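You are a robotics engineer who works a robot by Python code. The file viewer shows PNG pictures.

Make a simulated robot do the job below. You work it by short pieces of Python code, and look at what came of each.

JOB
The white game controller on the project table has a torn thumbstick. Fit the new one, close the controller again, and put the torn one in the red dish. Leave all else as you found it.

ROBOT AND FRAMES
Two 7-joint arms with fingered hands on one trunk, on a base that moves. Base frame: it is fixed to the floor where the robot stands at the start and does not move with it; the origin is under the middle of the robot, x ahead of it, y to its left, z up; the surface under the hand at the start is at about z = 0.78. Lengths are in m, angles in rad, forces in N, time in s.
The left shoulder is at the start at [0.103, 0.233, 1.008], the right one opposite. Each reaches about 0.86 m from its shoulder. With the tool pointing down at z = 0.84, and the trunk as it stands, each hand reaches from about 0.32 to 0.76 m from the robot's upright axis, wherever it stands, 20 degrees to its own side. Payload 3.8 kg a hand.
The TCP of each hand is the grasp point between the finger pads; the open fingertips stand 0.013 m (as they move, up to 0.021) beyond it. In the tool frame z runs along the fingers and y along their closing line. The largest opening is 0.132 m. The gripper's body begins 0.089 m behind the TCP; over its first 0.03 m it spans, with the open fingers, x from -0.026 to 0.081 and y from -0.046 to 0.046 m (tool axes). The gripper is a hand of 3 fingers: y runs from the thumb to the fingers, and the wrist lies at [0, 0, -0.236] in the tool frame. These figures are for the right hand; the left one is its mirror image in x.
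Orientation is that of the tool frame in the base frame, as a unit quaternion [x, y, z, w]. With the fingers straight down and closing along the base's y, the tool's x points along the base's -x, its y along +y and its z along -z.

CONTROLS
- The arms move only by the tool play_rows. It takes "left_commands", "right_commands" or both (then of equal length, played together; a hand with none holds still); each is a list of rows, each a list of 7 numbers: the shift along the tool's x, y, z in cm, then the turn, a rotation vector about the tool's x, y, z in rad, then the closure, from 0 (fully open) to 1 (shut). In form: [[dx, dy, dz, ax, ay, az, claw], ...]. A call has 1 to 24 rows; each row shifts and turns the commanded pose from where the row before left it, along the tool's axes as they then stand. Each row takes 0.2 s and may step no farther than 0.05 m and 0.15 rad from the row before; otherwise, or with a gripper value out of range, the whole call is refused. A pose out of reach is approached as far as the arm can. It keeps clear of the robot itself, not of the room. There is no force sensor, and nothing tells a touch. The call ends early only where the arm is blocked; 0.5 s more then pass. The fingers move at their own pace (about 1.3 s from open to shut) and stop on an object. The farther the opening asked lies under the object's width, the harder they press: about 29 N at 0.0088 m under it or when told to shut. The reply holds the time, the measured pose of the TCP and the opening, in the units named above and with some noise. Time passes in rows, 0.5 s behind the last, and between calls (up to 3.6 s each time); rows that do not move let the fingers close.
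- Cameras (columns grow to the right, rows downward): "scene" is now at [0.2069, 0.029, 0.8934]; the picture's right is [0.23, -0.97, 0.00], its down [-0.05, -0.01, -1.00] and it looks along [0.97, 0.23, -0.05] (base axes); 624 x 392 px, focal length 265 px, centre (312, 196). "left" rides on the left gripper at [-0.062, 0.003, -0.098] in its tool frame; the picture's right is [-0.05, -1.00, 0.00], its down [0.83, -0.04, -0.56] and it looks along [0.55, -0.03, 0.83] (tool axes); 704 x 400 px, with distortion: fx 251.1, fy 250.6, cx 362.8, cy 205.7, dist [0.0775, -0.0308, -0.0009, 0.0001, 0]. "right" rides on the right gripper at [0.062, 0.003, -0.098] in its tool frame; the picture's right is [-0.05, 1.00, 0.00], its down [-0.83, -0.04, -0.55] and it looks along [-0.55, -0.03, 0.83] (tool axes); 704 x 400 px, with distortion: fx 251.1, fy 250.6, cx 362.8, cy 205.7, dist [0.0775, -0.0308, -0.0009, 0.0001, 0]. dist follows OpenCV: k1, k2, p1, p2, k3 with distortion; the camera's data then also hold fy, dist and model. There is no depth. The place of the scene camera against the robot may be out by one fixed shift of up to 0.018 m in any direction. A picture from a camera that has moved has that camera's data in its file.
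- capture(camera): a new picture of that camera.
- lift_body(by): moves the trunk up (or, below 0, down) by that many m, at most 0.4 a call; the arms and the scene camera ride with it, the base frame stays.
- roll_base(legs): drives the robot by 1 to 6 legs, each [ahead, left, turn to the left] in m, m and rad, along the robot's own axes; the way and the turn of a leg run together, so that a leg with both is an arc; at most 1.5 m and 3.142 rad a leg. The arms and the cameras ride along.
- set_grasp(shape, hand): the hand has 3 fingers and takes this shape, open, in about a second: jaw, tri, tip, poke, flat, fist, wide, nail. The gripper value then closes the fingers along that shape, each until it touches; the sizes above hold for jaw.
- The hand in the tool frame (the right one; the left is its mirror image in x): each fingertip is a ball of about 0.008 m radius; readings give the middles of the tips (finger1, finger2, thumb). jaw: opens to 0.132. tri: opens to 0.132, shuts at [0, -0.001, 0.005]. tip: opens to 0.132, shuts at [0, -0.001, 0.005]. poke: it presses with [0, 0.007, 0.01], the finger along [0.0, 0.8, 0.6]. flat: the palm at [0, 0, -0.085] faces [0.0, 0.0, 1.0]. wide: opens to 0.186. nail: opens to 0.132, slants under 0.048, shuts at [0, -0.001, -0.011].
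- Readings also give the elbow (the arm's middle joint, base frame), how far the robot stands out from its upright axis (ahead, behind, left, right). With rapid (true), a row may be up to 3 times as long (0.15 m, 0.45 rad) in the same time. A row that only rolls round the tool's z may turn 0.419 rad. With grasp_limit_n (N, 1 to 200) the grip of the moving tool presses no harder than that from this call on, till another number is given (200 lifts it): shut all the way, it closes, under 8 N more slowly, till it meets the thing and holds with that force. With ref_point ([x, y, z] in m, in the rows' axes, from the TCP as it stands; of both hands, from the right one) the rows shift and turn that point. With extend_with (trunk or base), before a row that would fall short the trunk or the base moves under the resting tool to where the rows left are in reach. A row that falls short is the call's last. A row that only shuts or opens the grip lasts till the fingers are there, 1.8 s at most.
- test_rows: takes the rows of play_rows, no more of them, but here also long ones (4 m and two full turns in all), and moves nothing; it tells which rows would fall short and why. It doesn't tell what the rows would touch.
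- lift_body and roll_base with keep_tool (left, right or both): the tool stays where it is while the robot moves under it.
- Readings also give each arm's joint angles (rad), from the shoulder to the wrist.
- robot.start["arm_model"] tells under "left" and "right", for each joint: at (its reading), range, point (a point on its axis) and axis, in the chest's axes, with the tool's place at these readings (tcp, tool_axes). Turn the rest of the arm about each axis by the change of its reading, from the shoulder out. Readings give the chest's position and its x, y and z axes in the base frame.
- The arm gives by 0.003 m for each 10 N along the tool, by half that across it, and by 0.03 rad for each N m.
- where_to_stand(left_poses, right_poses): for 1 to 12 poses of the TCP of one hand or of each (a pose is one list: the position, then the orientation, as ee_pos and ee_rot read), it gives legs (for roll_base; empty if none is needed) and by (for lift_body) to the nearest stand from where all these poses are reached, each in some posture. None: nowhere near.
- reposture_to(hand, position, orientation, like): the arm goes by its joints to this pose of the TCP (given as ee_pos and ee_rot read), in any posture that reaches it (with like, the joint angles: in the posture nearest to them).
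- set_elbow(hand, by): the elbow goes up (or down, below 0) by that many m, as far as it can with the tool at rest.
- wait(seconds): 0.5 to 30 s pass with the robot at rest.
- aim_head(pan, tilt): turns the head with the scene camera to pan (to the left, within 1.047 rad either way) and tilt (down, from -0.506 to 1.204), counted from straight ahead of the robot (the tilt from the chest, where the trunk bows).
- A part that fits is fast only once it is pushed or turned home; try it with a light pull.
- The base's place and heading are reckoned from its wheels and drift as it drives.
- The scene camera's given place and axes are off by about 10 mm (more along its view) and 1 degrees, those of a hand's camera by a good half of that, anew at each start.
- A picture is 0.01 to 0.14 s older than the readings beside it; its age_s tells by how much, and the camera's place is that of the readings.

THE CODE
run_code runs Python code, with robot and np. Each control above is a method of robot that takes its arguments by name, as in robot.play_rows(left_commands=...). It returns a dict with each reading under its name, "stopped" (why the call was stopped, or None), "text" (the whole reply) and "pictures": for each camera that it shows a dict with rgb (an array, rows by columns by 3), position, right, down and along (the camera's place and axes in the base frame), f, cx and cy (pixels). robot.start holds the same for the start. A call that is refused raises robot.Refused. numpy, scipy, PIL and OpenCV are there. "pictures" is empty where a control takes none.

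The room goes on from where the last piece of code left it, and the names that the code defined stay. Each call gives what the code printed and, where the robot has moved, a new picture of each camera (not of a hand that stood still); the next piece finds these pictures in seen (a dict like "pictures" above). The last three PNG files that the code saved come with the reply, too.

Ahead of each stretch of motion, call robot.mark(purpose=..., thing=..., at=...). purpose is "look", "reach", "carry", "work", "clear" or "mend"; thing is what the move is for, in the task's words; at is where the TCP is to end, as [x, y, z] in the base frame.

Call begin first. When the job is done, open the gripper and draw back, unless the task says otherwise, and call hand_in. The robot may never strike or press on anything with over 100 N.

Request:
begin()

```text
The code runs in /workdir/runs/start0.
time: 0.0
left_ee_pos: [0.553, 0.2499, 0.9844]
left_ee_rot: [0.0, 1.0, 0.0, 0.0]
left_opening: 0.1321
left_shape: jaw
left_fingertips: [[-0.0122, 0.0743, 0.005], [0.0126, 0.075, 0.0054], [-0.0006, -0.0747, 0.0037]]
left_joint angles: [2.18, 1.232, -1.004, 1.484, -1.375, 2.011, -0.745]
left_elbow: [0.3502, 0.4256, 1.0864]
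right_ee_pos: [0.5906, -0.2266, 0.923]
right_ee_rot: [0.0, 1.0, 0.0, 0.001]
right_opening: 0.1316
right_shape: jaw
right_fingertips: [[0.0118, 0.0742, 0.0046], [-0.0122, 0.0743, 0.0048], [-0.0004, -0.0752, 0.0032]]
right_joint angles: [1.983, 1.065, -0.831, 1.405, -1.595, 2.011, 2.367]
right_elbow: [0.3791, -0.3984, 1.0352]
trunk travel left (down, up): [-0.3, 0.182]
robot x, y, heading: [-0.0013, -0.0004, -0.0]
stands out: [0.642, 0.289, 0.5, 0.475]
chest position: [0.0542, 0.0006, 1.0024]
chest axes: [[0.8433, 0.0, -0.5375], [0.0, 1.0, 0.0], [0.5375, 0.0, 0.8433]]
head pan, tilt: [0.236, 0.049]
at 0 s; pictures: scene, right, left
```

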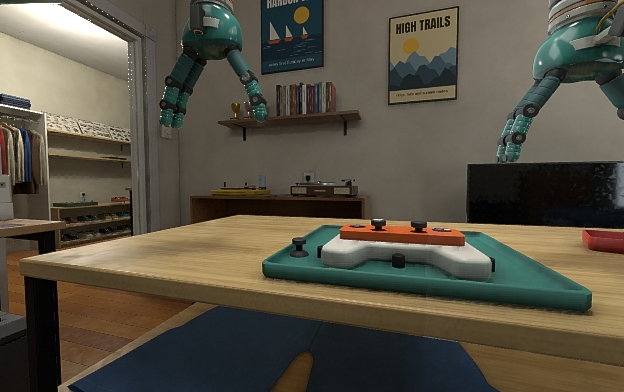

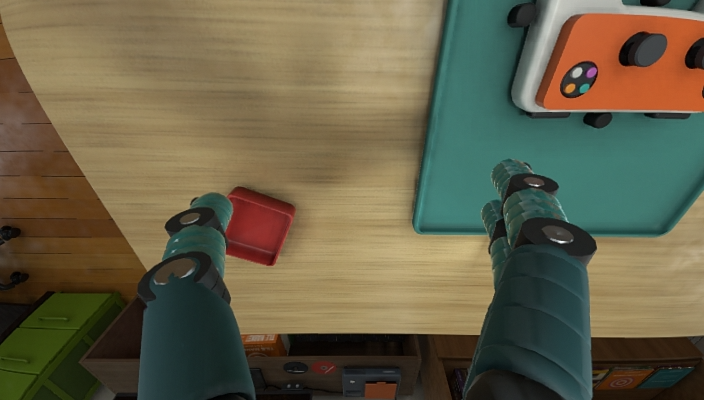

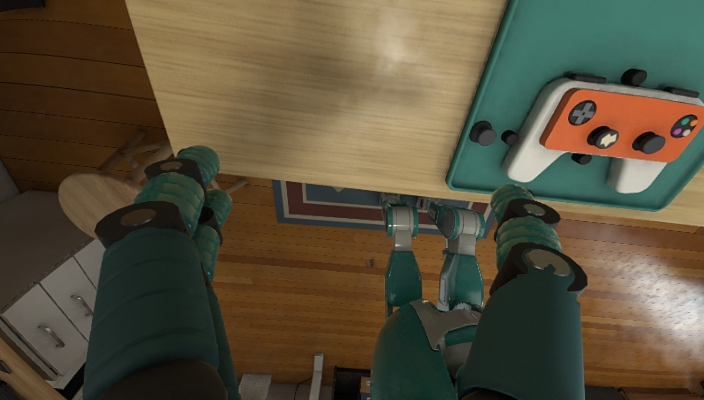

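```python
import numpy as np, cv2
from PIL import Image
print(robot.start.keys())
P=robot.start['pictures']
for k,v in P.items():
    print(k,{a:(b if a!='rgb' else b.shape) for a,b in v.items()})
def crop(pic,x0,y0,x1,y1,s,name):
    im=Image.fromarray(np.asarray(pic['rgb']).astype(np.uint8)).crop((x0,y0,x1,y1)).resize((int((x1-x0)*s),int((y1-y0)*s)),Image.BICUBIC); im.save(name)
crop(P['scene'],250,190,624,330,4,'a.png')
crop(P['left'],440,40,704,220,5,'b.png')
crop(P['right'],470,0,704,160,5,'c.png')
print(robot.start['arm_model'])
```

```text
dict_keys(['stopped', 'text', 'time', 'left_ee_pos', 'left_ee_rot', 'left_opening', 'left_shape', 'left_fingertips', 'left_joint angles', 'left_elbow', 'right_ee_pos', 'right_ee_rot', 'right_opening', 'right_shape', 'right_fingertips', 'right_joint angles', 'right_elbow', 'trunk travel left (down, up)', 'robot x, y, heading', 'stands out', 'chest position', 'chest axes', 'head pan, tilt', 'pictures', 'arm_model'])
scene {'position': array([0.2069, 0.029 , 0.8934]), 'right': array([ 0.2335, -0.9724,  0.    ]), 'down': array([-0.0471, -0.0113, -0.9988]), 'along': array([ 0.9712,  0.2332, -0.0485]), 'f': 265.1, 'cx': 312.0, 'cy': 196.0, 'age_s': 0.134, 'rgb': (392, 624, 3)}
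right {'position': array([ 0.5286, -0.2228,  1.0195]), 'right': array([0.0509, 0.9988, 0.0011]), 'down': array([ 0.8305, -0.043 ,  0.5553]), 'along': array([ 0.5546, -0.0273, -0.8316]), 'f': 251.1, 'cx': 362.8, 'cy': 205.7, 'fy': 250.6, 'dist': array([ 0.0775, -0.0308, -0.0009,  0.0001,  0.    ]), 'model': 'radial', 'age_s': 0.108, 'rgb': (400, 704, 3)}
left {'position': array([0.6141, 0.255 , 1.082 ]), 'right': array([ 0.0538, -0.9985,  0.0012]), 'down': array([-0.8311, -0.0441,  0.5544]), 'along': array([-0.5536, -0.0309, -0.8322]), 'f': 251.1, 'cx': 362.8, 'cy': 205.7, 'fy': 250.6, 'dist': array([ 0.0775, -0.0308, -0.0009,  0.0001,  0.    ]), 'model': 'radial', 'age_s': 0.115, 'rgb': (400, 704, 3)}
{'left': {'at': [2.18061, 1.23168, -1.00391, 1.48301, -1.37497, 2.00992, -0.74595], 'range': [[-1.15192, 2.96706], [-0.40143, 2.56563], [-2.56563, 2.56563], [0.03491, 2.51327], [-2.86234, 2.86234], [-2.00713, 2.00713], [-3.00197, 3.00197]], 'point': [[0.02, 0.1739, 0.0], [0.0367, 0.2334, 0.0306], [0.084, 0.2978, 0.0852], [0.2017, 0.4267, 0.2313], [0.243, 0.3849, 0.3119], [0.3016, 0.2505, 0.4514], [0.3311, 0.2505, 0.405]], 'axis': [[0.0, -0.9553, -0.2955], [-0.5727, -0.2423, 0.7832], [-0.4889, -0.6659, -0.5635], [0.8365, -0.1746, -0.5195], [-0.2894, 0.6642, -0.6893], [0.6192, 0.679, 0.3943], [-0.5376, 0.0006, 0.8432]], 'slides': [False, False, False, False, False, False, False], 'tcp': [0.4286, 0.2503, 0.2521], 'tool_axes': [[-0.8432, -0.0005, -0.5376], [-0.0001, 1.0, -0.0008], [0.5376, -0.0006, -0.8432]]}, 'right': {'at': [1.98304, 1.0643, -0.83095, 1.40429, -1.59488, 2.00992, 2.36632], 'range': [[-1.15192, 2.96706], [-0.40143, 2.56563], [-2.56563, 2.56563], [0.03491, 2.51327], [-2.86234, 2.86234], [-2.00713, 2.00713], [-3.00197, 3.00197]], 'point': [[0.02, -0.1739, 0.0], [0.0387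, -0.2345, 0.0273], [0.1027, -0.2901, 0.0738], [0.2578, -0.3978, 0.2009], [0.3052, -0.3567, 0.2784], [0.3669, -0.2259, 0.4199], [0.3965, -0.2259, 0.3736]], 'axis': [[0.0, -0.9553, 0.2955], [0.4007, -0.2708, -0.8753], [0.6614, -0.5756, 0.4808], [-0.7234, -0.3203, 0.6117], [0.305, 0.6466, 0.6992], [-0.6018, 0.6999, -0.3847], [0.5384, -0.0002, -0.8427]], 'slides': [False, False, False, False, False, False, False], 'tcp': [0.4941, -0.2259, 0.2208], 'tool_axes': [[-0.8427, 0.0, -0.5384], [0.0001, 1.0, -0.0002], [0.5384, -0.0002, -0.8427]]}}
at 0 s; pictures: a.png, b.png, c.png
```

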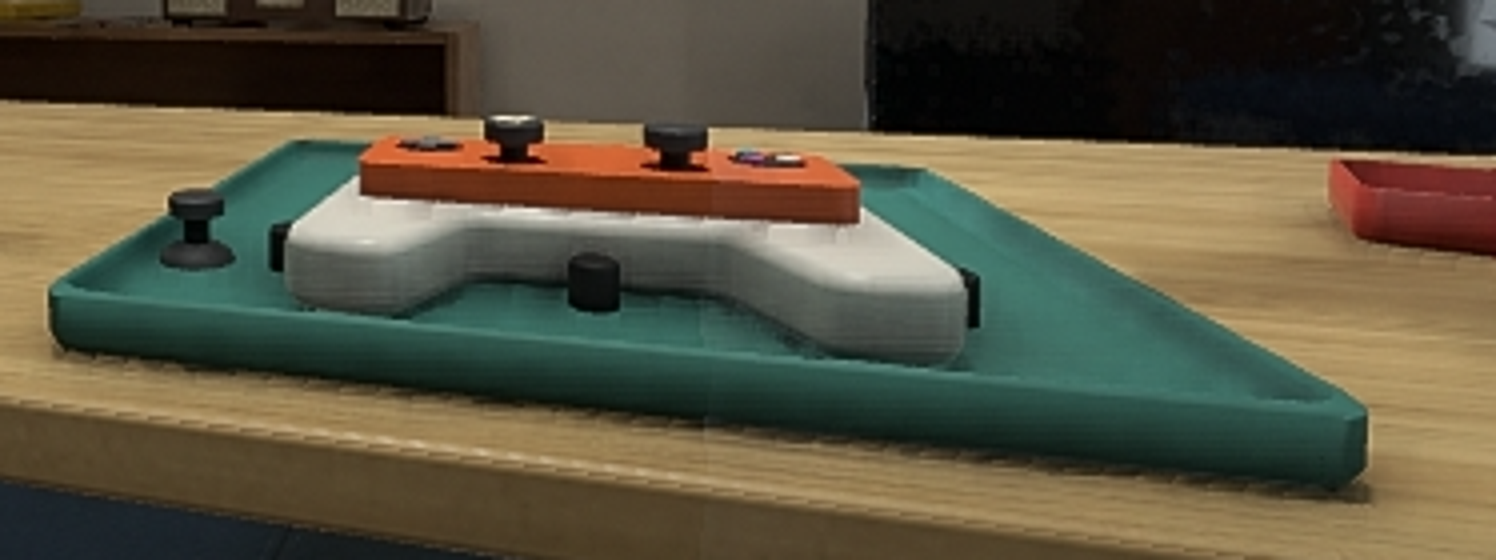

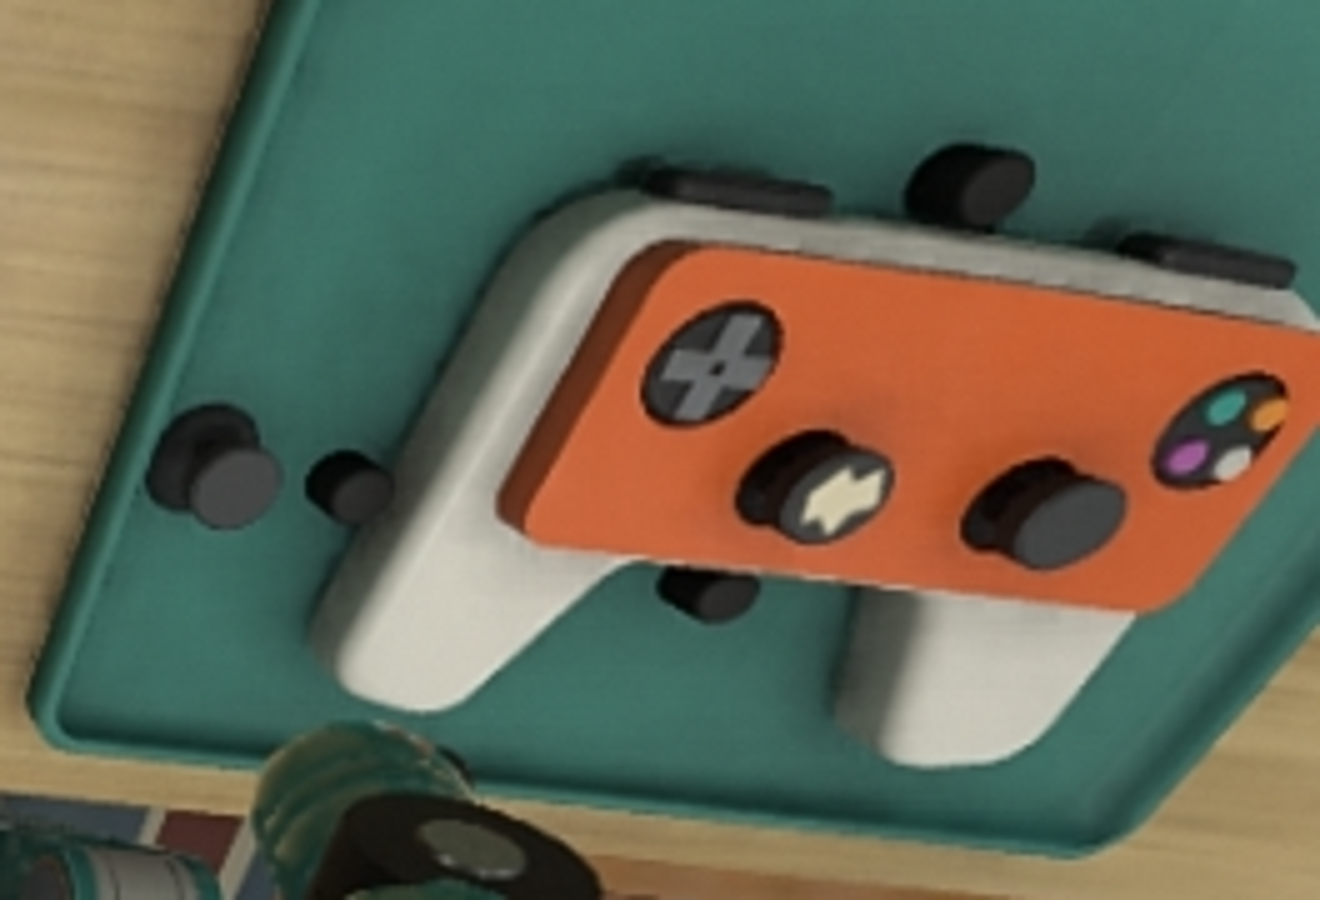

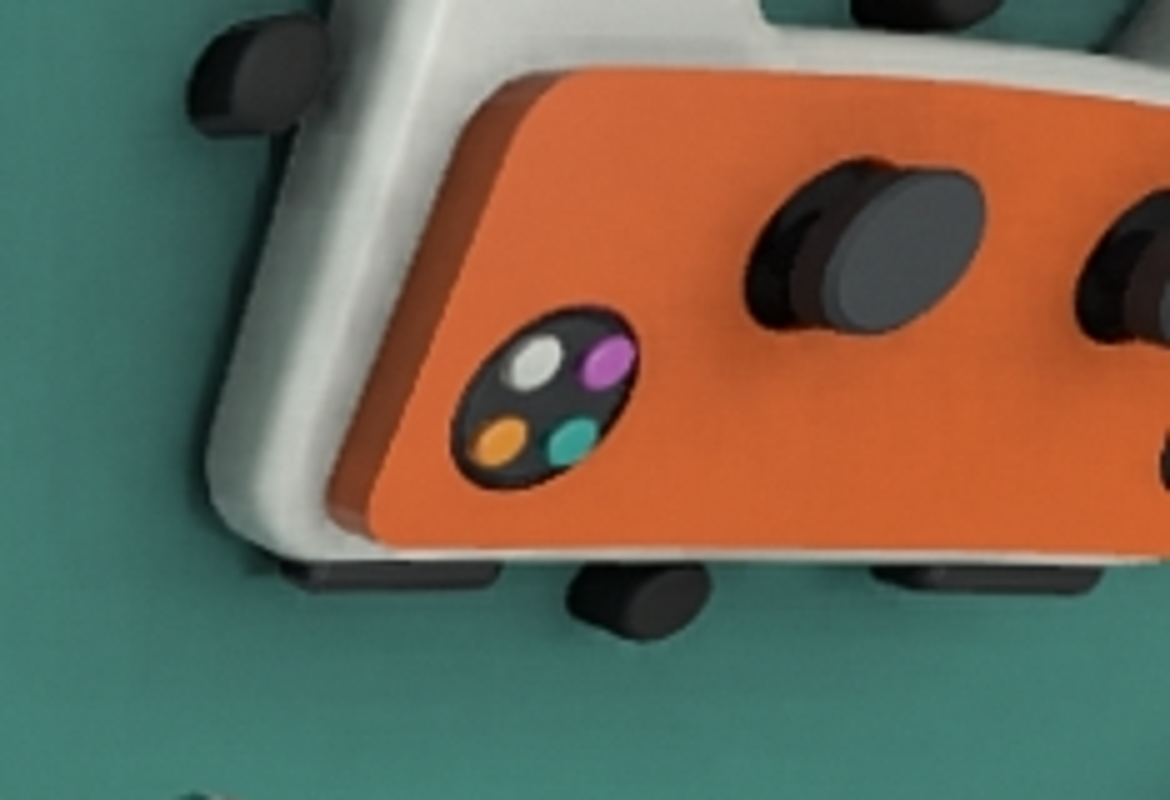

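```python
from scipy.spatial.transform import Rotation as R
np.set_printoptions(precision=4,suppress=True)
def Kd(p):
    K=np.array([[p['f'],0,p['cx']],[0,p.get('fy',p['f']),p['cy']],[0,0,1.]]); d=np.array(p.get('dist',np.zeros(5)),float); return K,d
def Rc(p): return np.array([p['right'],p['down'],p['along']]).T
def ray(p,u,v):
    K,d=Kd(p); x=cv2.undistortPointsIter(np.array([[[u,v]]],float),K,d,None,None,(3,100,1e-10))[0,0]
    r=Rc(p)@np.array([x[0],x[1],1]); return np.array(p['position']),r/np.linalg.norm(r)
def onz(p,u,v,z):
    o,r=ray(p,u,v); return o+r*(z-o[2])/r[2]
def proj(p,X):
    X=np.atleast_2d(X).astype(float); K,d=Kd(p); Xc=(X-np.array(p['position']))@Rc(p)
    return cv2.projectPoints(Xc,np.zeros(3),np.zeros(3),K,d)[0][:,0]
def tri(obs):
    A=np.zeros((3,3));b=np.zeros(3);rs=[]
    for p,u,v in obs:
        o,r=ray(p,u,v);M=np.eye(3)-np.outer(r,r);A+=M;b+=M@o;rs.append((o,M))
    X=np.linalg.solve(A,b); return X,[round(float(np.linalg.norm(M@(X-o))),4) for o,M in rs]
S=lambda x,y:(P['scene'],250+x/4-.5,190+y/4-.5)
L=lambda x,y:(P['left'],440+x/5-.5,40+y/5-.5)
Rr=lambda x,y:(P['right'],470+x/5-.5,y/5-.5)
print('good cap',tri([S(676,130),L(1070,523),Rr(905,250)]),tri([L(1070,523),Rr(905,250)]))
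print('torn cap',tri([S(514,121),L(838,495)]))
print('new cap',tri([S(196,195),L(235,487)]))
print('buttons',tri([S(768,158),L(1222,432),Rr(545,398)]),tri([L(1222,432),Rr(545,398)]))
print('dpad',tri([S(430,144),L(712,365)]))
print('purple',tri([L(1187,457),Rr(609,362)]))
print('orange',tri([L(1270,412),Rr(500,441)]))
print('far peg',tri([L(998,187),Rr(668,600)]))
print('near peg',tri([L(727,595),S(594,260)]))
```

```text
good cap (array([ 0.5442, -0.0315,  0.8373]), [0.0136, 0.0066, 0.0151]) (array([ 0.5415, -0.0417,  0.8287]), [0.0066, 0.0066])
torn cap (array([0.5439, 0.0261, 0.8477]), [0.0004, 0.0004])
new cap (array([0.5333, 0.124 , 0.8227]), [0.0013, 0.0013])
buttons (array([ 0.561 , -0.0622,  0.8275]), [0.0142, 0.0073, 0.0151]) (array([ 0.5581, -0.0729,  0.8187]), [0.0064, 0.0064])
dpad (array([0.5633, 0.0526, 0.8369]), [0.0001, 0.0001])
purple (array([ 0.5535, -0.0671,  0.8202]), [0.0068, 0.0068])
orange (array([ 0.563 , -0.0781,  0.8205]), [0.0064, 0.0064])
far peg (array([ 0.5958, -0.0223,  0.7946]), [0.0057, 0.0057])
near peg (array([0.5111, 0.0043, 0.8143]), [0.0002, 0.0002])
at 0 s; pictures: none, as the robot has not moved
```

```python
import time, pickle
views={}
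def snap(cam,name,n=4):
    rs=[robot.capture(camera=cam) for i in range(n)]
    ps=[r['pictures'][cam] for r in rs]
    p=dict(ps[-1]); p['rgb']=np.mean([np.asarray(q['rgb'],float) for q in ps],0)
    p['position']=np.mean([q['position'] for q in ps],0)
    M=np.mean([Rc(q) for q in ps],0); U,_,Vt=np.linalg.svd(M); M=U@Vt
    p['right'],p['down'],p['along']=M.T; p['cam']=cam
    for h in ('left','right'):
        if h+'_ee_pos' in rs[0]:
            p[h+'_pos']=np.mean([r[h+'_ee_pos'] for r in rs],0)
            p[h+'_R']=R.from_quat([r[h+'_ee_rot'] for r in rs]).mean()
            p[h+'_tips']=np.mean([r[h+'_fingertips'] for r in rs],0)
            p[h+'_open']=np.mean([r[h+'_opening'] for r in rs],0)
    p['spread']=np.std([q['position'] for q in ps],0)
    views[name]=p; return p
r=robot.capture(camera='left'); print(r['text']); print(r.keys())
for c in ('left','right','scene'):
    p=snap(c,c[0].upper()+'0'); print(c,p['position'],p['spread'],p.get('left_pos'),p.get('right_pos'))
crop(views['S0'],250,200,510,300,6,'a.png')
crop(views['L0'],440,40,704,220,5,'b.png')
print(onz(P['right'],259,228,0.79))
for u,v in [(448,186),(660,210)]: print(onz(P['left'],u,v,0.795))
for u,v in [(413,233),(665,236)]: print(onz(P['right'],u,v,0.795))
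for x,y in [(530,535),(1160,608),(690,248)]: print(onz(*L(x,y),0.835))
```

```text
taken
dict_keys(['stopped', 'text', 'taken', 'pictures'])
left [0.6141 0.255  1.082 ] [0. 0. 0.] None None
right [ 0.5286 -0.2228  1.0195] [0. 0. 0.] None None
scene [0.2069 0.029  0.8934] [0. 0. 0.] None None
[ 0.7065 -0.3514  0.79  ]
[0.4597 0.1359 0.795 ]
[ 0.4368 -0.1498  0.795 ]
[ 0.7193 -0.1742  0.795 ]
[0.7367 0.1038 0.795 ]
[0.53   0.0684 0.835 ]
[ 0.5204 -0.0641  0.835 ]
[0.582  0.0652 0.835 ]
at 0 s; pictures: a.png, b.png
```

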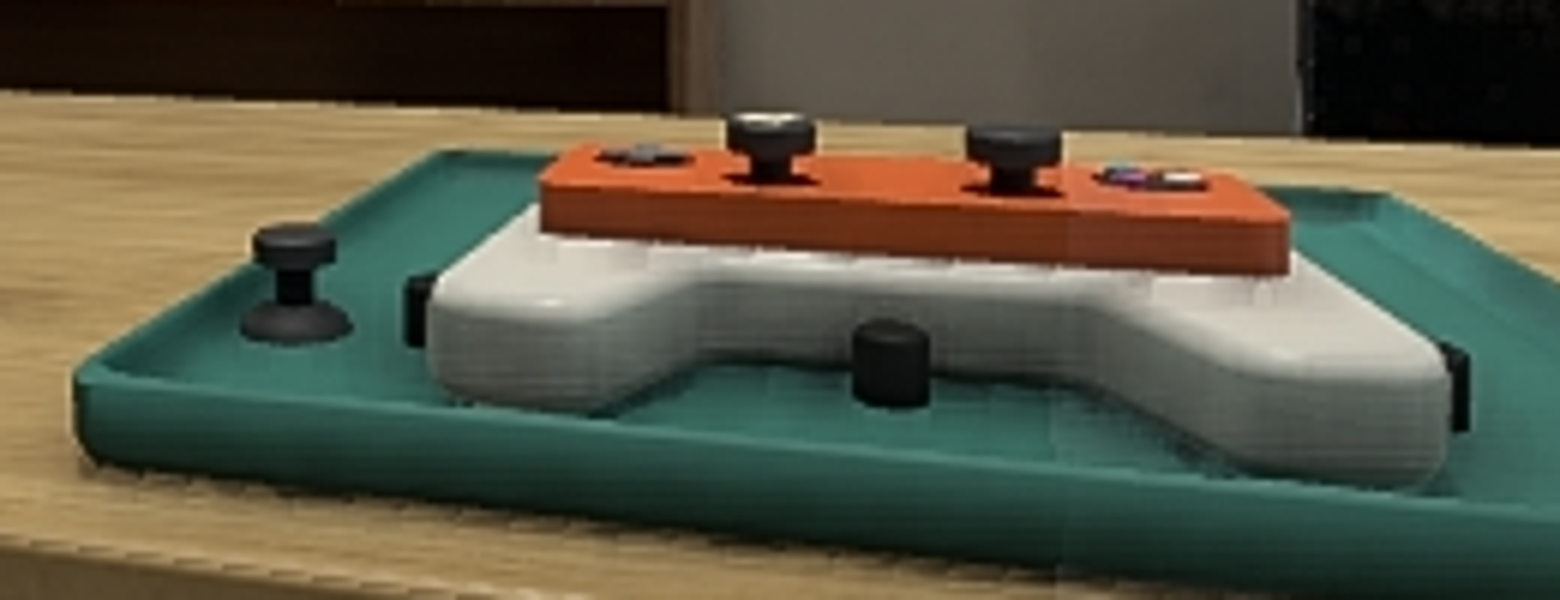

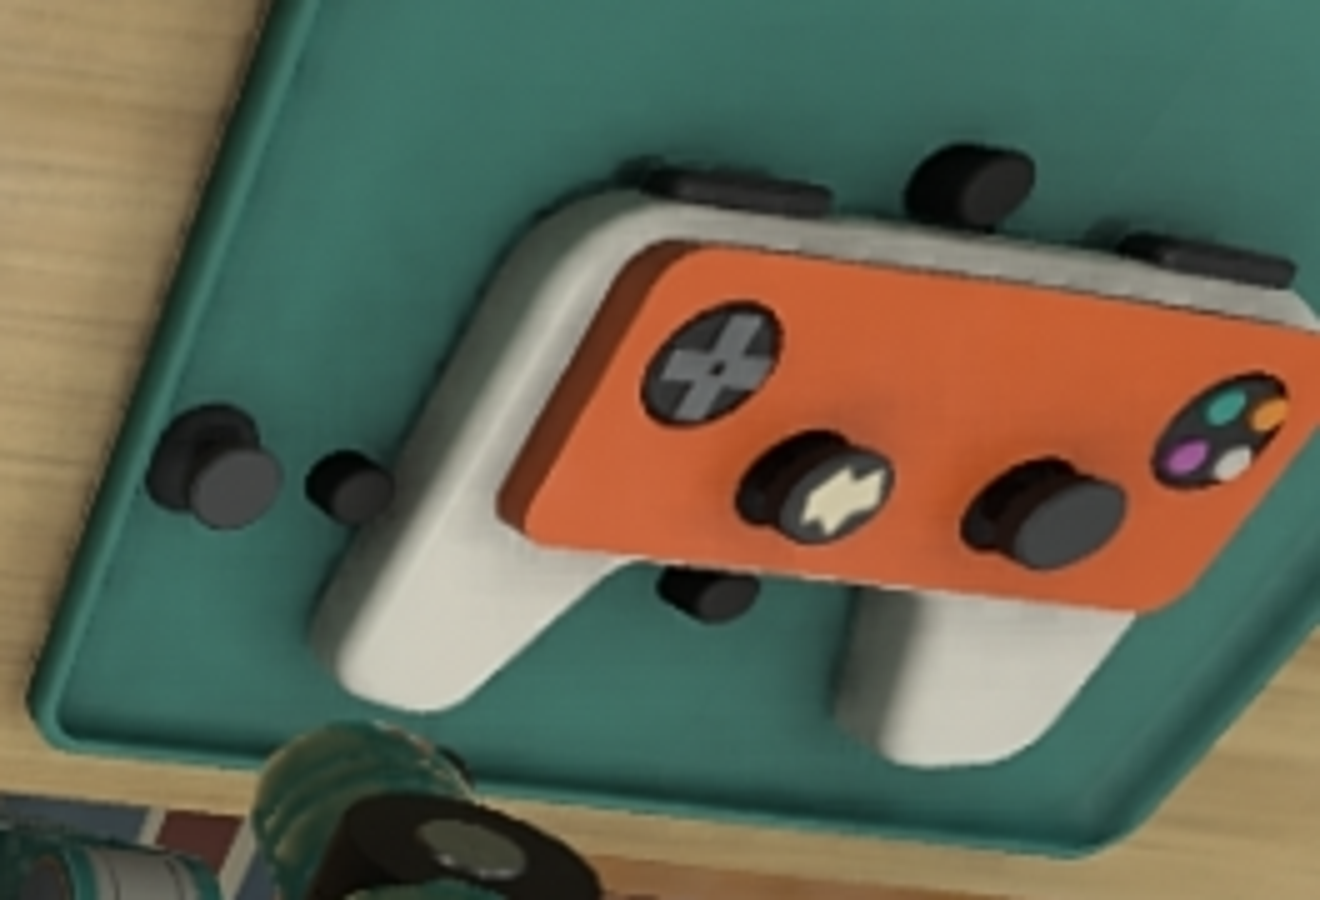

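```python
from scipy.spatial.transform import Slerp
R0=R.from_quat([0,1,0,0])
def Rz(deg): return R.from_euler('z',deg,degrees=True)*R0
cmd={h:dict(p=np.array(robot.start[h+'_ee_pos']),R=R.from_quat(robot.start[h+'_ee_rot']),c=0.0) for h in ('left','right')}
log=[]; last=robot.start
def mkrows(h,poses):
    p,Q=cmd[h]['p'].copy(),cmd[h]['R']; rows=[]
    for pn,Qn,c in poses:
        d=Q.inv().apply(pn-p)*100; a=(Q.inv()*Qn).as_rotvec()
        rows.append([*map(float,d),*map(float,a),float(c)]); p,Q=np.array(pn,float),Qn
    return rows
def seg(h,pos,Q=None,c=None,n=None,v=0.03,w=0.12,frm=None,ease=False):
    p0,Q0,c0=frm if frm else (cmd[h]['p'],cmd[h]['R'],cmd[h]['c'])
    pos=np.array(pos,float); Q=Q0 if Q is None else Q; c=c0 if c is None else c
    if n is None: n=max(1,int(np.ceil(max(np.linalg.norm(pos-p0)/v,(Q0.inv()*Q).magnitude()/w)-1e-6)))
    rv=(Q0.inv()*Q).as_rotvec(); out=[]
    for i in range(1,n+1):
        t=i/n
        if ease: t=0.5*t+0.5*(3*t*t-2*t**3)
        out.append((p0+(pos-p0)*t,Q0*R.from_rotvec(rv*t),c0+(c-c0)*t))
    return out
def yaw(Q): 
    e=(Q*R0.inv()).as_euler('xyz',degrees=True); return e
def play(left=None,right=None,**kw):
    global last
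    a={}
    n=max(len(x) for x in (left,right) if x)
    for h,ps in (('left',left),('right',right)):
        if ps:
            ps=list(ps)+[ps[-1]]*(n-len(ps)); a[h+'_commands']=mkrows(h,ps)
    r=robot.play_rows(**a,**kw); last=r
    for h,ps in (('left',left),('right',right)):
        if ps:
            cmd[h]=dict(p=np.array(ps[-1][0],float),R=ps[-1][1],c=ps[-1][2])
            print(h,'t',r['time'],'cmd',cmd[h]['p'],'meas',np.array(r[h+'_ee_pos']),'rpy',yaw(R.from_quat(r[h+'_ee_rot'])).round(2),'open',r[h+'_opening'],'stopped',r['stopped'])
    log.append(r); return r
def snap(cam,name,n=3):
    ps=[robot.capture(camera=cam)['pictures'][cam] for i in range(n)]
    p=dict(ps[-1]); p['rgb']=np.mean([np.asarray(q['rgb'],float) for q in ps],0); p['cam']=cam
    p['dif']=float(np.abs(np.asarray(ps[0]['rgb'],float)-np.asarray(ps[-1]['rgb'],float)).mean())
    p['read']={k:v for k,v in last.items() if k not in('pictures','text','arm_model')}
    views[name]=p; return p
robot.mark(purpose='reach',thing="the controller's faceplate",at=[0.555,0.0,0.83])
r=play(left=seg('left',[0.555,0.13,0.955],Rz(43),0.1,n=7))
print(r['text']); print(r['pictures'].keys())
p=snap('left','L1'); print(p['dif'],p['position'],p['age_s'], r['pictures']['left']['position'] if 'left' in r['pictures'] else None)
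```

```text
left t 1.9 cmd [0.555 0.13  0.955] meas [0.5541 0.1303 0.9539] rpy [ 0.15  0.06 43.07] open 0.1166 stopped None
time: 1.9
left_ee_pos: [0.5541, 0.1303, 0.9539]
left_ee_rot: [-0.367, 0.93, 0.001, -0.001]
left_opening: 0.1166
left_shape: jaw
left_fingertips: [[-0.0112, 0.0661, 0.006], [0.0121, 0.0666, 0.0064], [-0.0004, -0.0672, 0.0055]]
left_joint angles: [2.367, 1.03, -1.312, 1.48, -1.262, 1.792, 0.197]
left_elbow: [0.3775, 0.3616, 1.1183]
right_ee_pos: [0.5907, -0.2268, 0.923]
right_ee_rot: [0.0, 1.0, 0.0, 0.001]
right_opening: 0.1316
right_shape: jaw
right_fingertips: [[0.0118, 0.0742, 0.0046], [-0.0122, 0.0743, 0.0048], [-0.0004, -0.0752, 0.0032]]
right_joint angles: [1.986, 1.065, -0.831, 1.403, -1.595, 2.012, 2.367]
right_elbow: [0.3829, -0.3947, 1.0299]
left joints allow a turn about the tool's z of: [3.142, -2.793]
trunk travel left (down, up): [-0.3, 0.182]
robot x, y, heading: [-0.0013, -0.0004, -0.0]
stands out: [0.642, 0.29, 0.427, 0.475]
chest position: [0.0558, 0.0, 1.0011]
chest axes: [[0.8425, 0.0001, -0.5387], [0.0, 1.0, 0.0002], [0.5387, -0.0001, 0.8425]]
head pan, tilt: [0.236, 0.049]
dict_keys([])
6.999788115530303 [0.5987 0.1752 1.0513] 0.136 None
at 2 s; pictures: scene, left
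```

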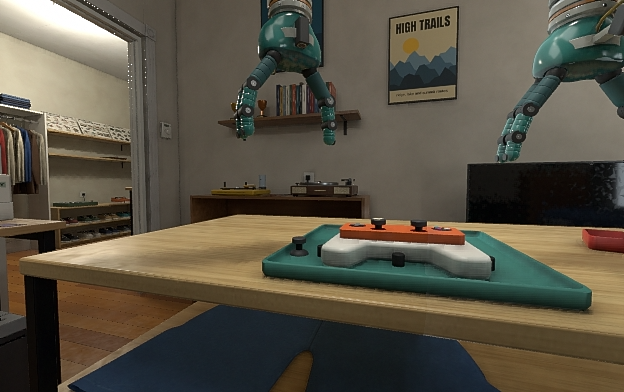

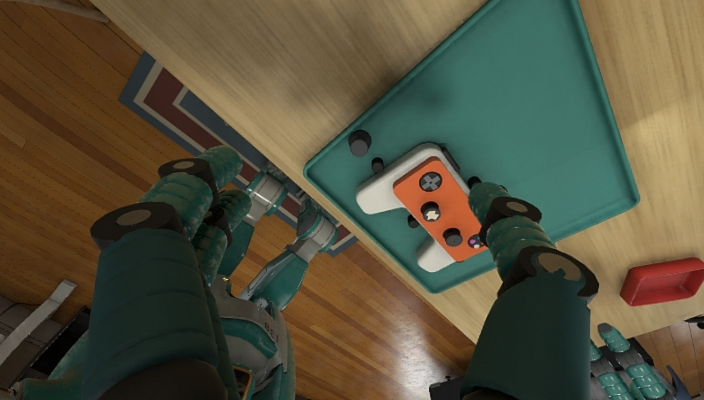

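```python
p=snap('left','L1',8); snap('scene','S1',6)
r=play(left=seg('left',[0.554,0.0,0.90],Rz(86),0.2,n=7))
p=snap('left','L2',8); snap('scene','S2',6); snap('right','R0b',8)
print(r['text']); print(p['position'])
crop(views['L2'],200,50,560,300,4,'a.png')
crop(views['L1'],320,110,520,290,6,'b.png')
```

```text
left t 3.7 cmd [0.554 0.    0.9  ] meas [0.553  0.0012 0.899 ] rpy [ 0.09 -0.24 86.27] open 0.1049 stopped None
time: 3.7
left_ee_pos: [0.553, 0.0012, 0.899]
left_ee_rot: [-0.684, 0.73, 0.002, 0.001]
left_opening: 0.1049
left_shape: jaw
left_fingertips: [[-0.0116, 0.061, 0.005], [0.012, 0.0618, 0.0047], [-0.0001, -0.0608, 0.005]]
left_joint angles: [2.377, 0.702, -1.403, 1.339, -1.288, 1.653, 1.101]
left_elbow: [0.4144, 0.262, 1.1022]
right_ee_pos: [0.5906, -0.2265, 0.9231]
right_ee_rot: [0.0, 1.0, 0.0, 0.001]
right_opening: 0.1316
right_shape: jaw
right_fingertips: [[0.0118, 0.0742, 0.0046], [-0.0122, 0.0743, 0.0048], [-0.0004, -0.0752, 0.0032]]
right_joint angles: [1.986, 1.065, -0.831, 1.403, -1.593, 2.012, 2.367]
right_elbow: [0.3829, -0.3947, 1.0299]
left joints allow a turn about the tool's z of: [4.014, -1.92]
trunk travel left (down, up): [-0.3, 0.182]
robot x, y, heading: [-0.0013, -0.0004, -0.0]
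stands out: [0.642, 0.29, 0.325, 0.475]
chest position: [0.0558, 0.0003, 1.0012]
chest axes: [[0.8425, 0.0, -0.5386], [0.0, 1.0, -0.0001], [0.5386, 0.0001, 0.8425]]
head pan, tilt: [0.236, 0.049]
[0.5539 0.0629 0.9966]
at 4 s; pictures: scene, left, a.png, b.png
```

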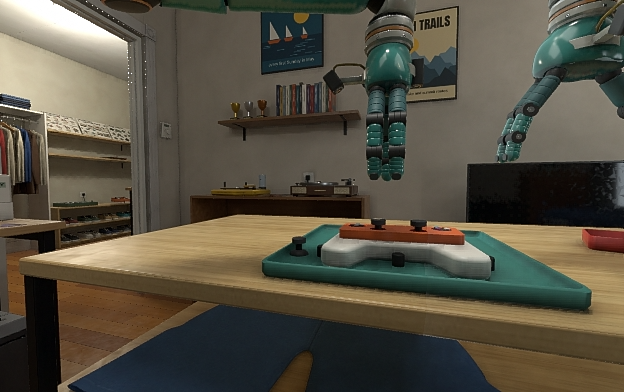

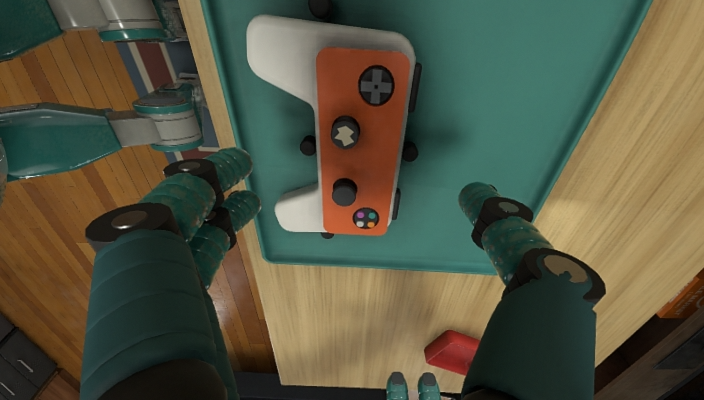

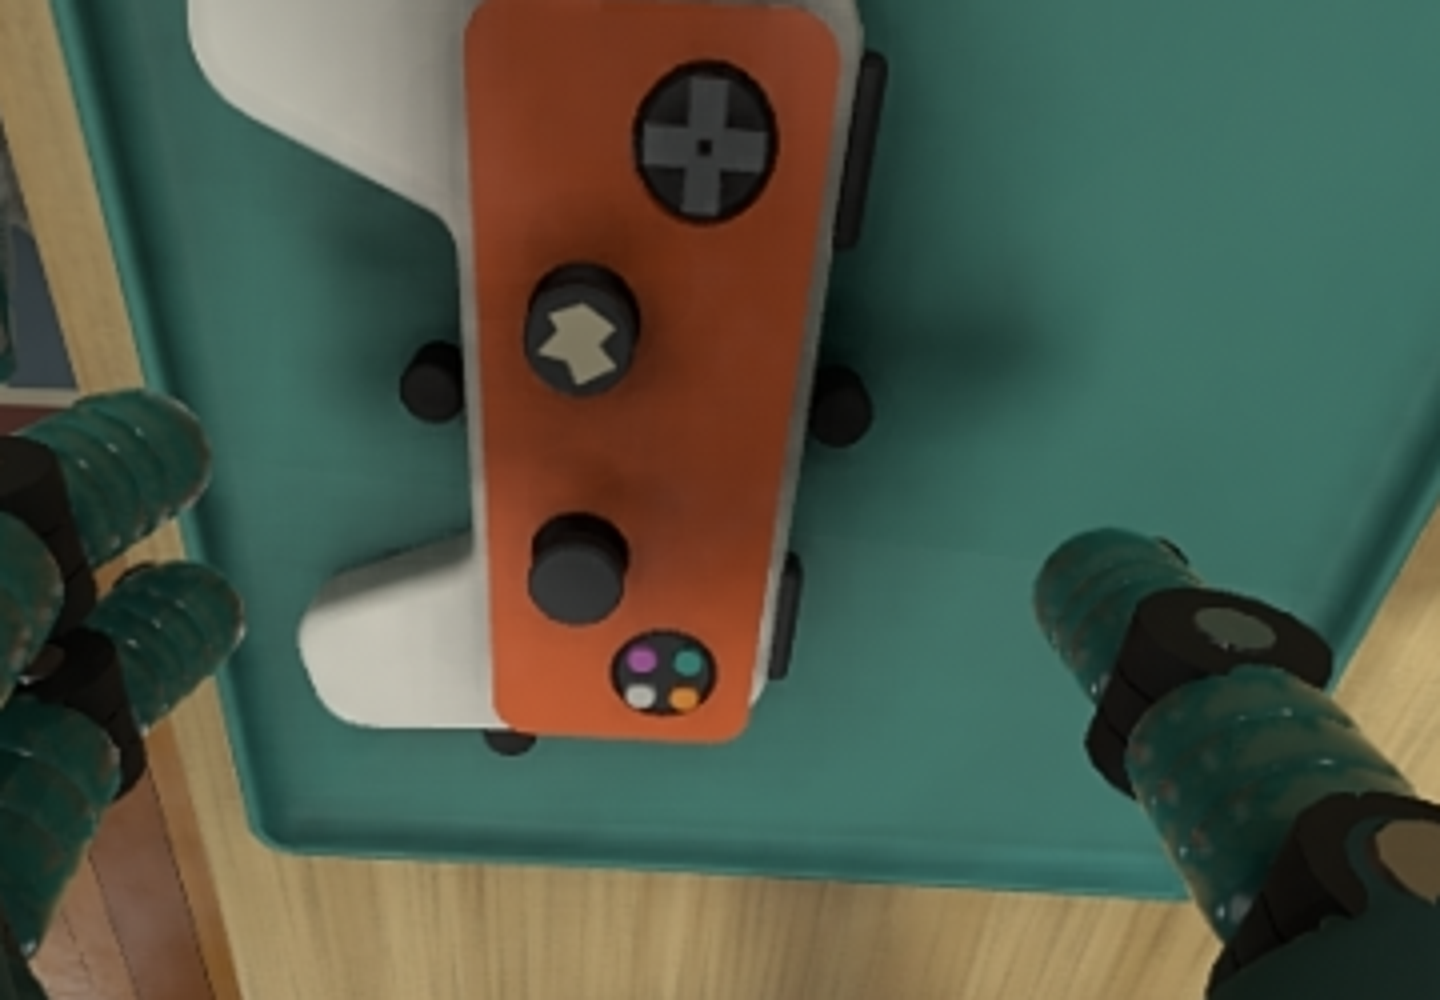

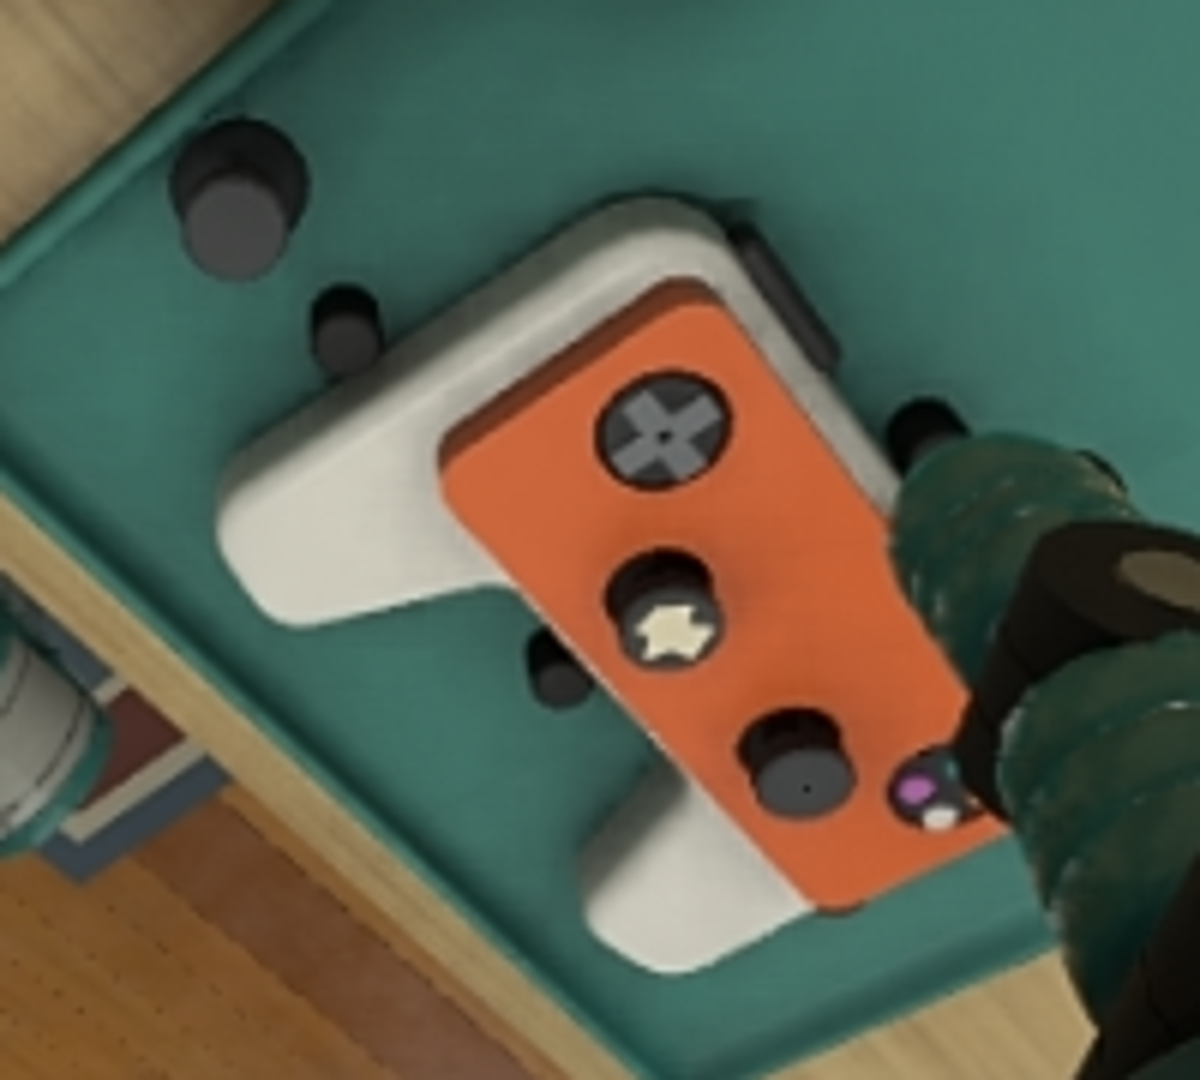

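```python
from scipy.optimize import least_squares
views['L0']['read']={k:v for k,v in robot.start.items() if k not in('pictures','text','arm_model')}
views['R0']['read']=views['L0']['read']; views['S0']['read']=views['L0']['read']
def toolpose(p,h=None):
    h=h or p['cam']; return np.array(p['read'][h+'_ee_pos']),R.from_quat(p['read'][h+'_ee_rot'])
for n in ('L0','L1','L2','R0','R0b'):
    p=views[n]; t,Q=toolpose(p); print(n,Q.inv().apply(p['position']-t),(Q.inv().as_matrix()@Rc(p)).T.ravel())
for n in ('S0','S1','S2'): print(views[n]['position'],views[n]['along'],views[n]['right'])
def show(p,box,s,name,pts=(),curves=(),gamma=1.0):
    x0,y0,x1,y1=box
    im=np.clip(np.asarray(p['rgb'],float)[y0:y1,x0:x1]/255,0,1)**gamma*255
    im=cv2.resize(im.astype(np.float32),None,fx=s,fy=s,interpolation=cv2.INTER_CUBIC).clip(0,255).astype(np.uint8).copy()
    f=lambda uv:((np.asarray(uv,float)+.5-[x0,y0])*s-.5)
    cols=[(0,255,0),(255,255,0),(0,255,255),(255,0,255),(255,80,80),(255,255,255)]
    for i,c in enumerate(curves):
        cv2.polylines(im,[np.round(f(c)*16).astype(np.int32)],False,cols[i%6],1,cv2.LINE_AA,4)
    for q in pts:
        cv2.circle(im,tuple(np.round(f(q)*16).astype(int).tolist()),32,(255,0,0),-1,cv2.LINE_AA,4)
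    if name: Image.fromarray(im).save(name)
    return im
def ballcurve(p,C,r,n=48):
    o=np.array(p['position']); d=C-o; D=np.linalg.norm(d); d/=D
    a=np.cross(d,[0.3,0.2,1]);a/=np.linalg.norm(a);b=np.cross(d,a); t=np.linspace(0,2*np.pi,n)
    return proj(p,C-d*r*r/D+r*np.sqrt(1-r*r/D/D)*(np.outer(np.cos(t),a)+np.outer(np.sin(t),b)))
def tips(p,h):
    t,Q=toolpose(p,h); return t+Q.apply(np.array(p['read'][h+'_fingertips']))
p=views['L2']; show(p,(160,120,540,280),4,'a.png',curves=[ballcurve(p,c,.008) for c in tips(p,'left')],gamma=.7)
p=views['R0b']; show(p,(160,130,580,290),4,'b.png',curves=[ballcurve(p,c,.008) for c in tips(p,'right')],gamma=.7)
p=views['S2']; show(p,(330,100,550,280),6,'c.png',curves=[ballcurve(p,c,.008) for h in('left','right') for c in tips(p,h)],gamma=.7)
```

```text
L0 [-0.0611  0.0051 -0.0976] [-0.0538 -0.9986 -0.0012  0.8311 -0.0441 -0.5544  0.5536 -0.0309  0.8322]
L1 [-0.0631  0.0026 -0.0975] [-0.0529 -0.9985  0.0001  0.8301 -0.044  -0.5558  0.5551 -0.0292  0.8314]
L2 [-0.062   0.0033 -0.0973] [-0.0526 -0.9986  0.0003  0.8301 -0.0438 -0.5559  0.555  -0.0291  0.8312]
R0 [ 0.0618  0.0038 -0.0966] [-0.0509  0.9987 -0.001  -0.8316 -0.043  -0.5536 -0.553  -0.0273  0.8328]
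R0b [ 0.0618  0.0038 -0.0965] [-0.0508  0.9988 -0.0007 -0.8316 -0.0427 -0.5536 -0.553  -0.0275  0.8327]
[0.2069 0.029  0.8934] [ 0.9712  0.2332 -0.0485] [ 0.2335 -0.9724 -0.    ]
[0.2069 0.0288 0.8922] [ 0.9712  0.2332 -0.0484] [ 0.2335 -0.9724 -0.0002]
[0.2068 0.029  0.8922] [ 0.9712  0.2332 -0.0485] [ 0.2335 -0.9724  0.0001]
at 4 s; pictures: a.png, b.png, c.png
```

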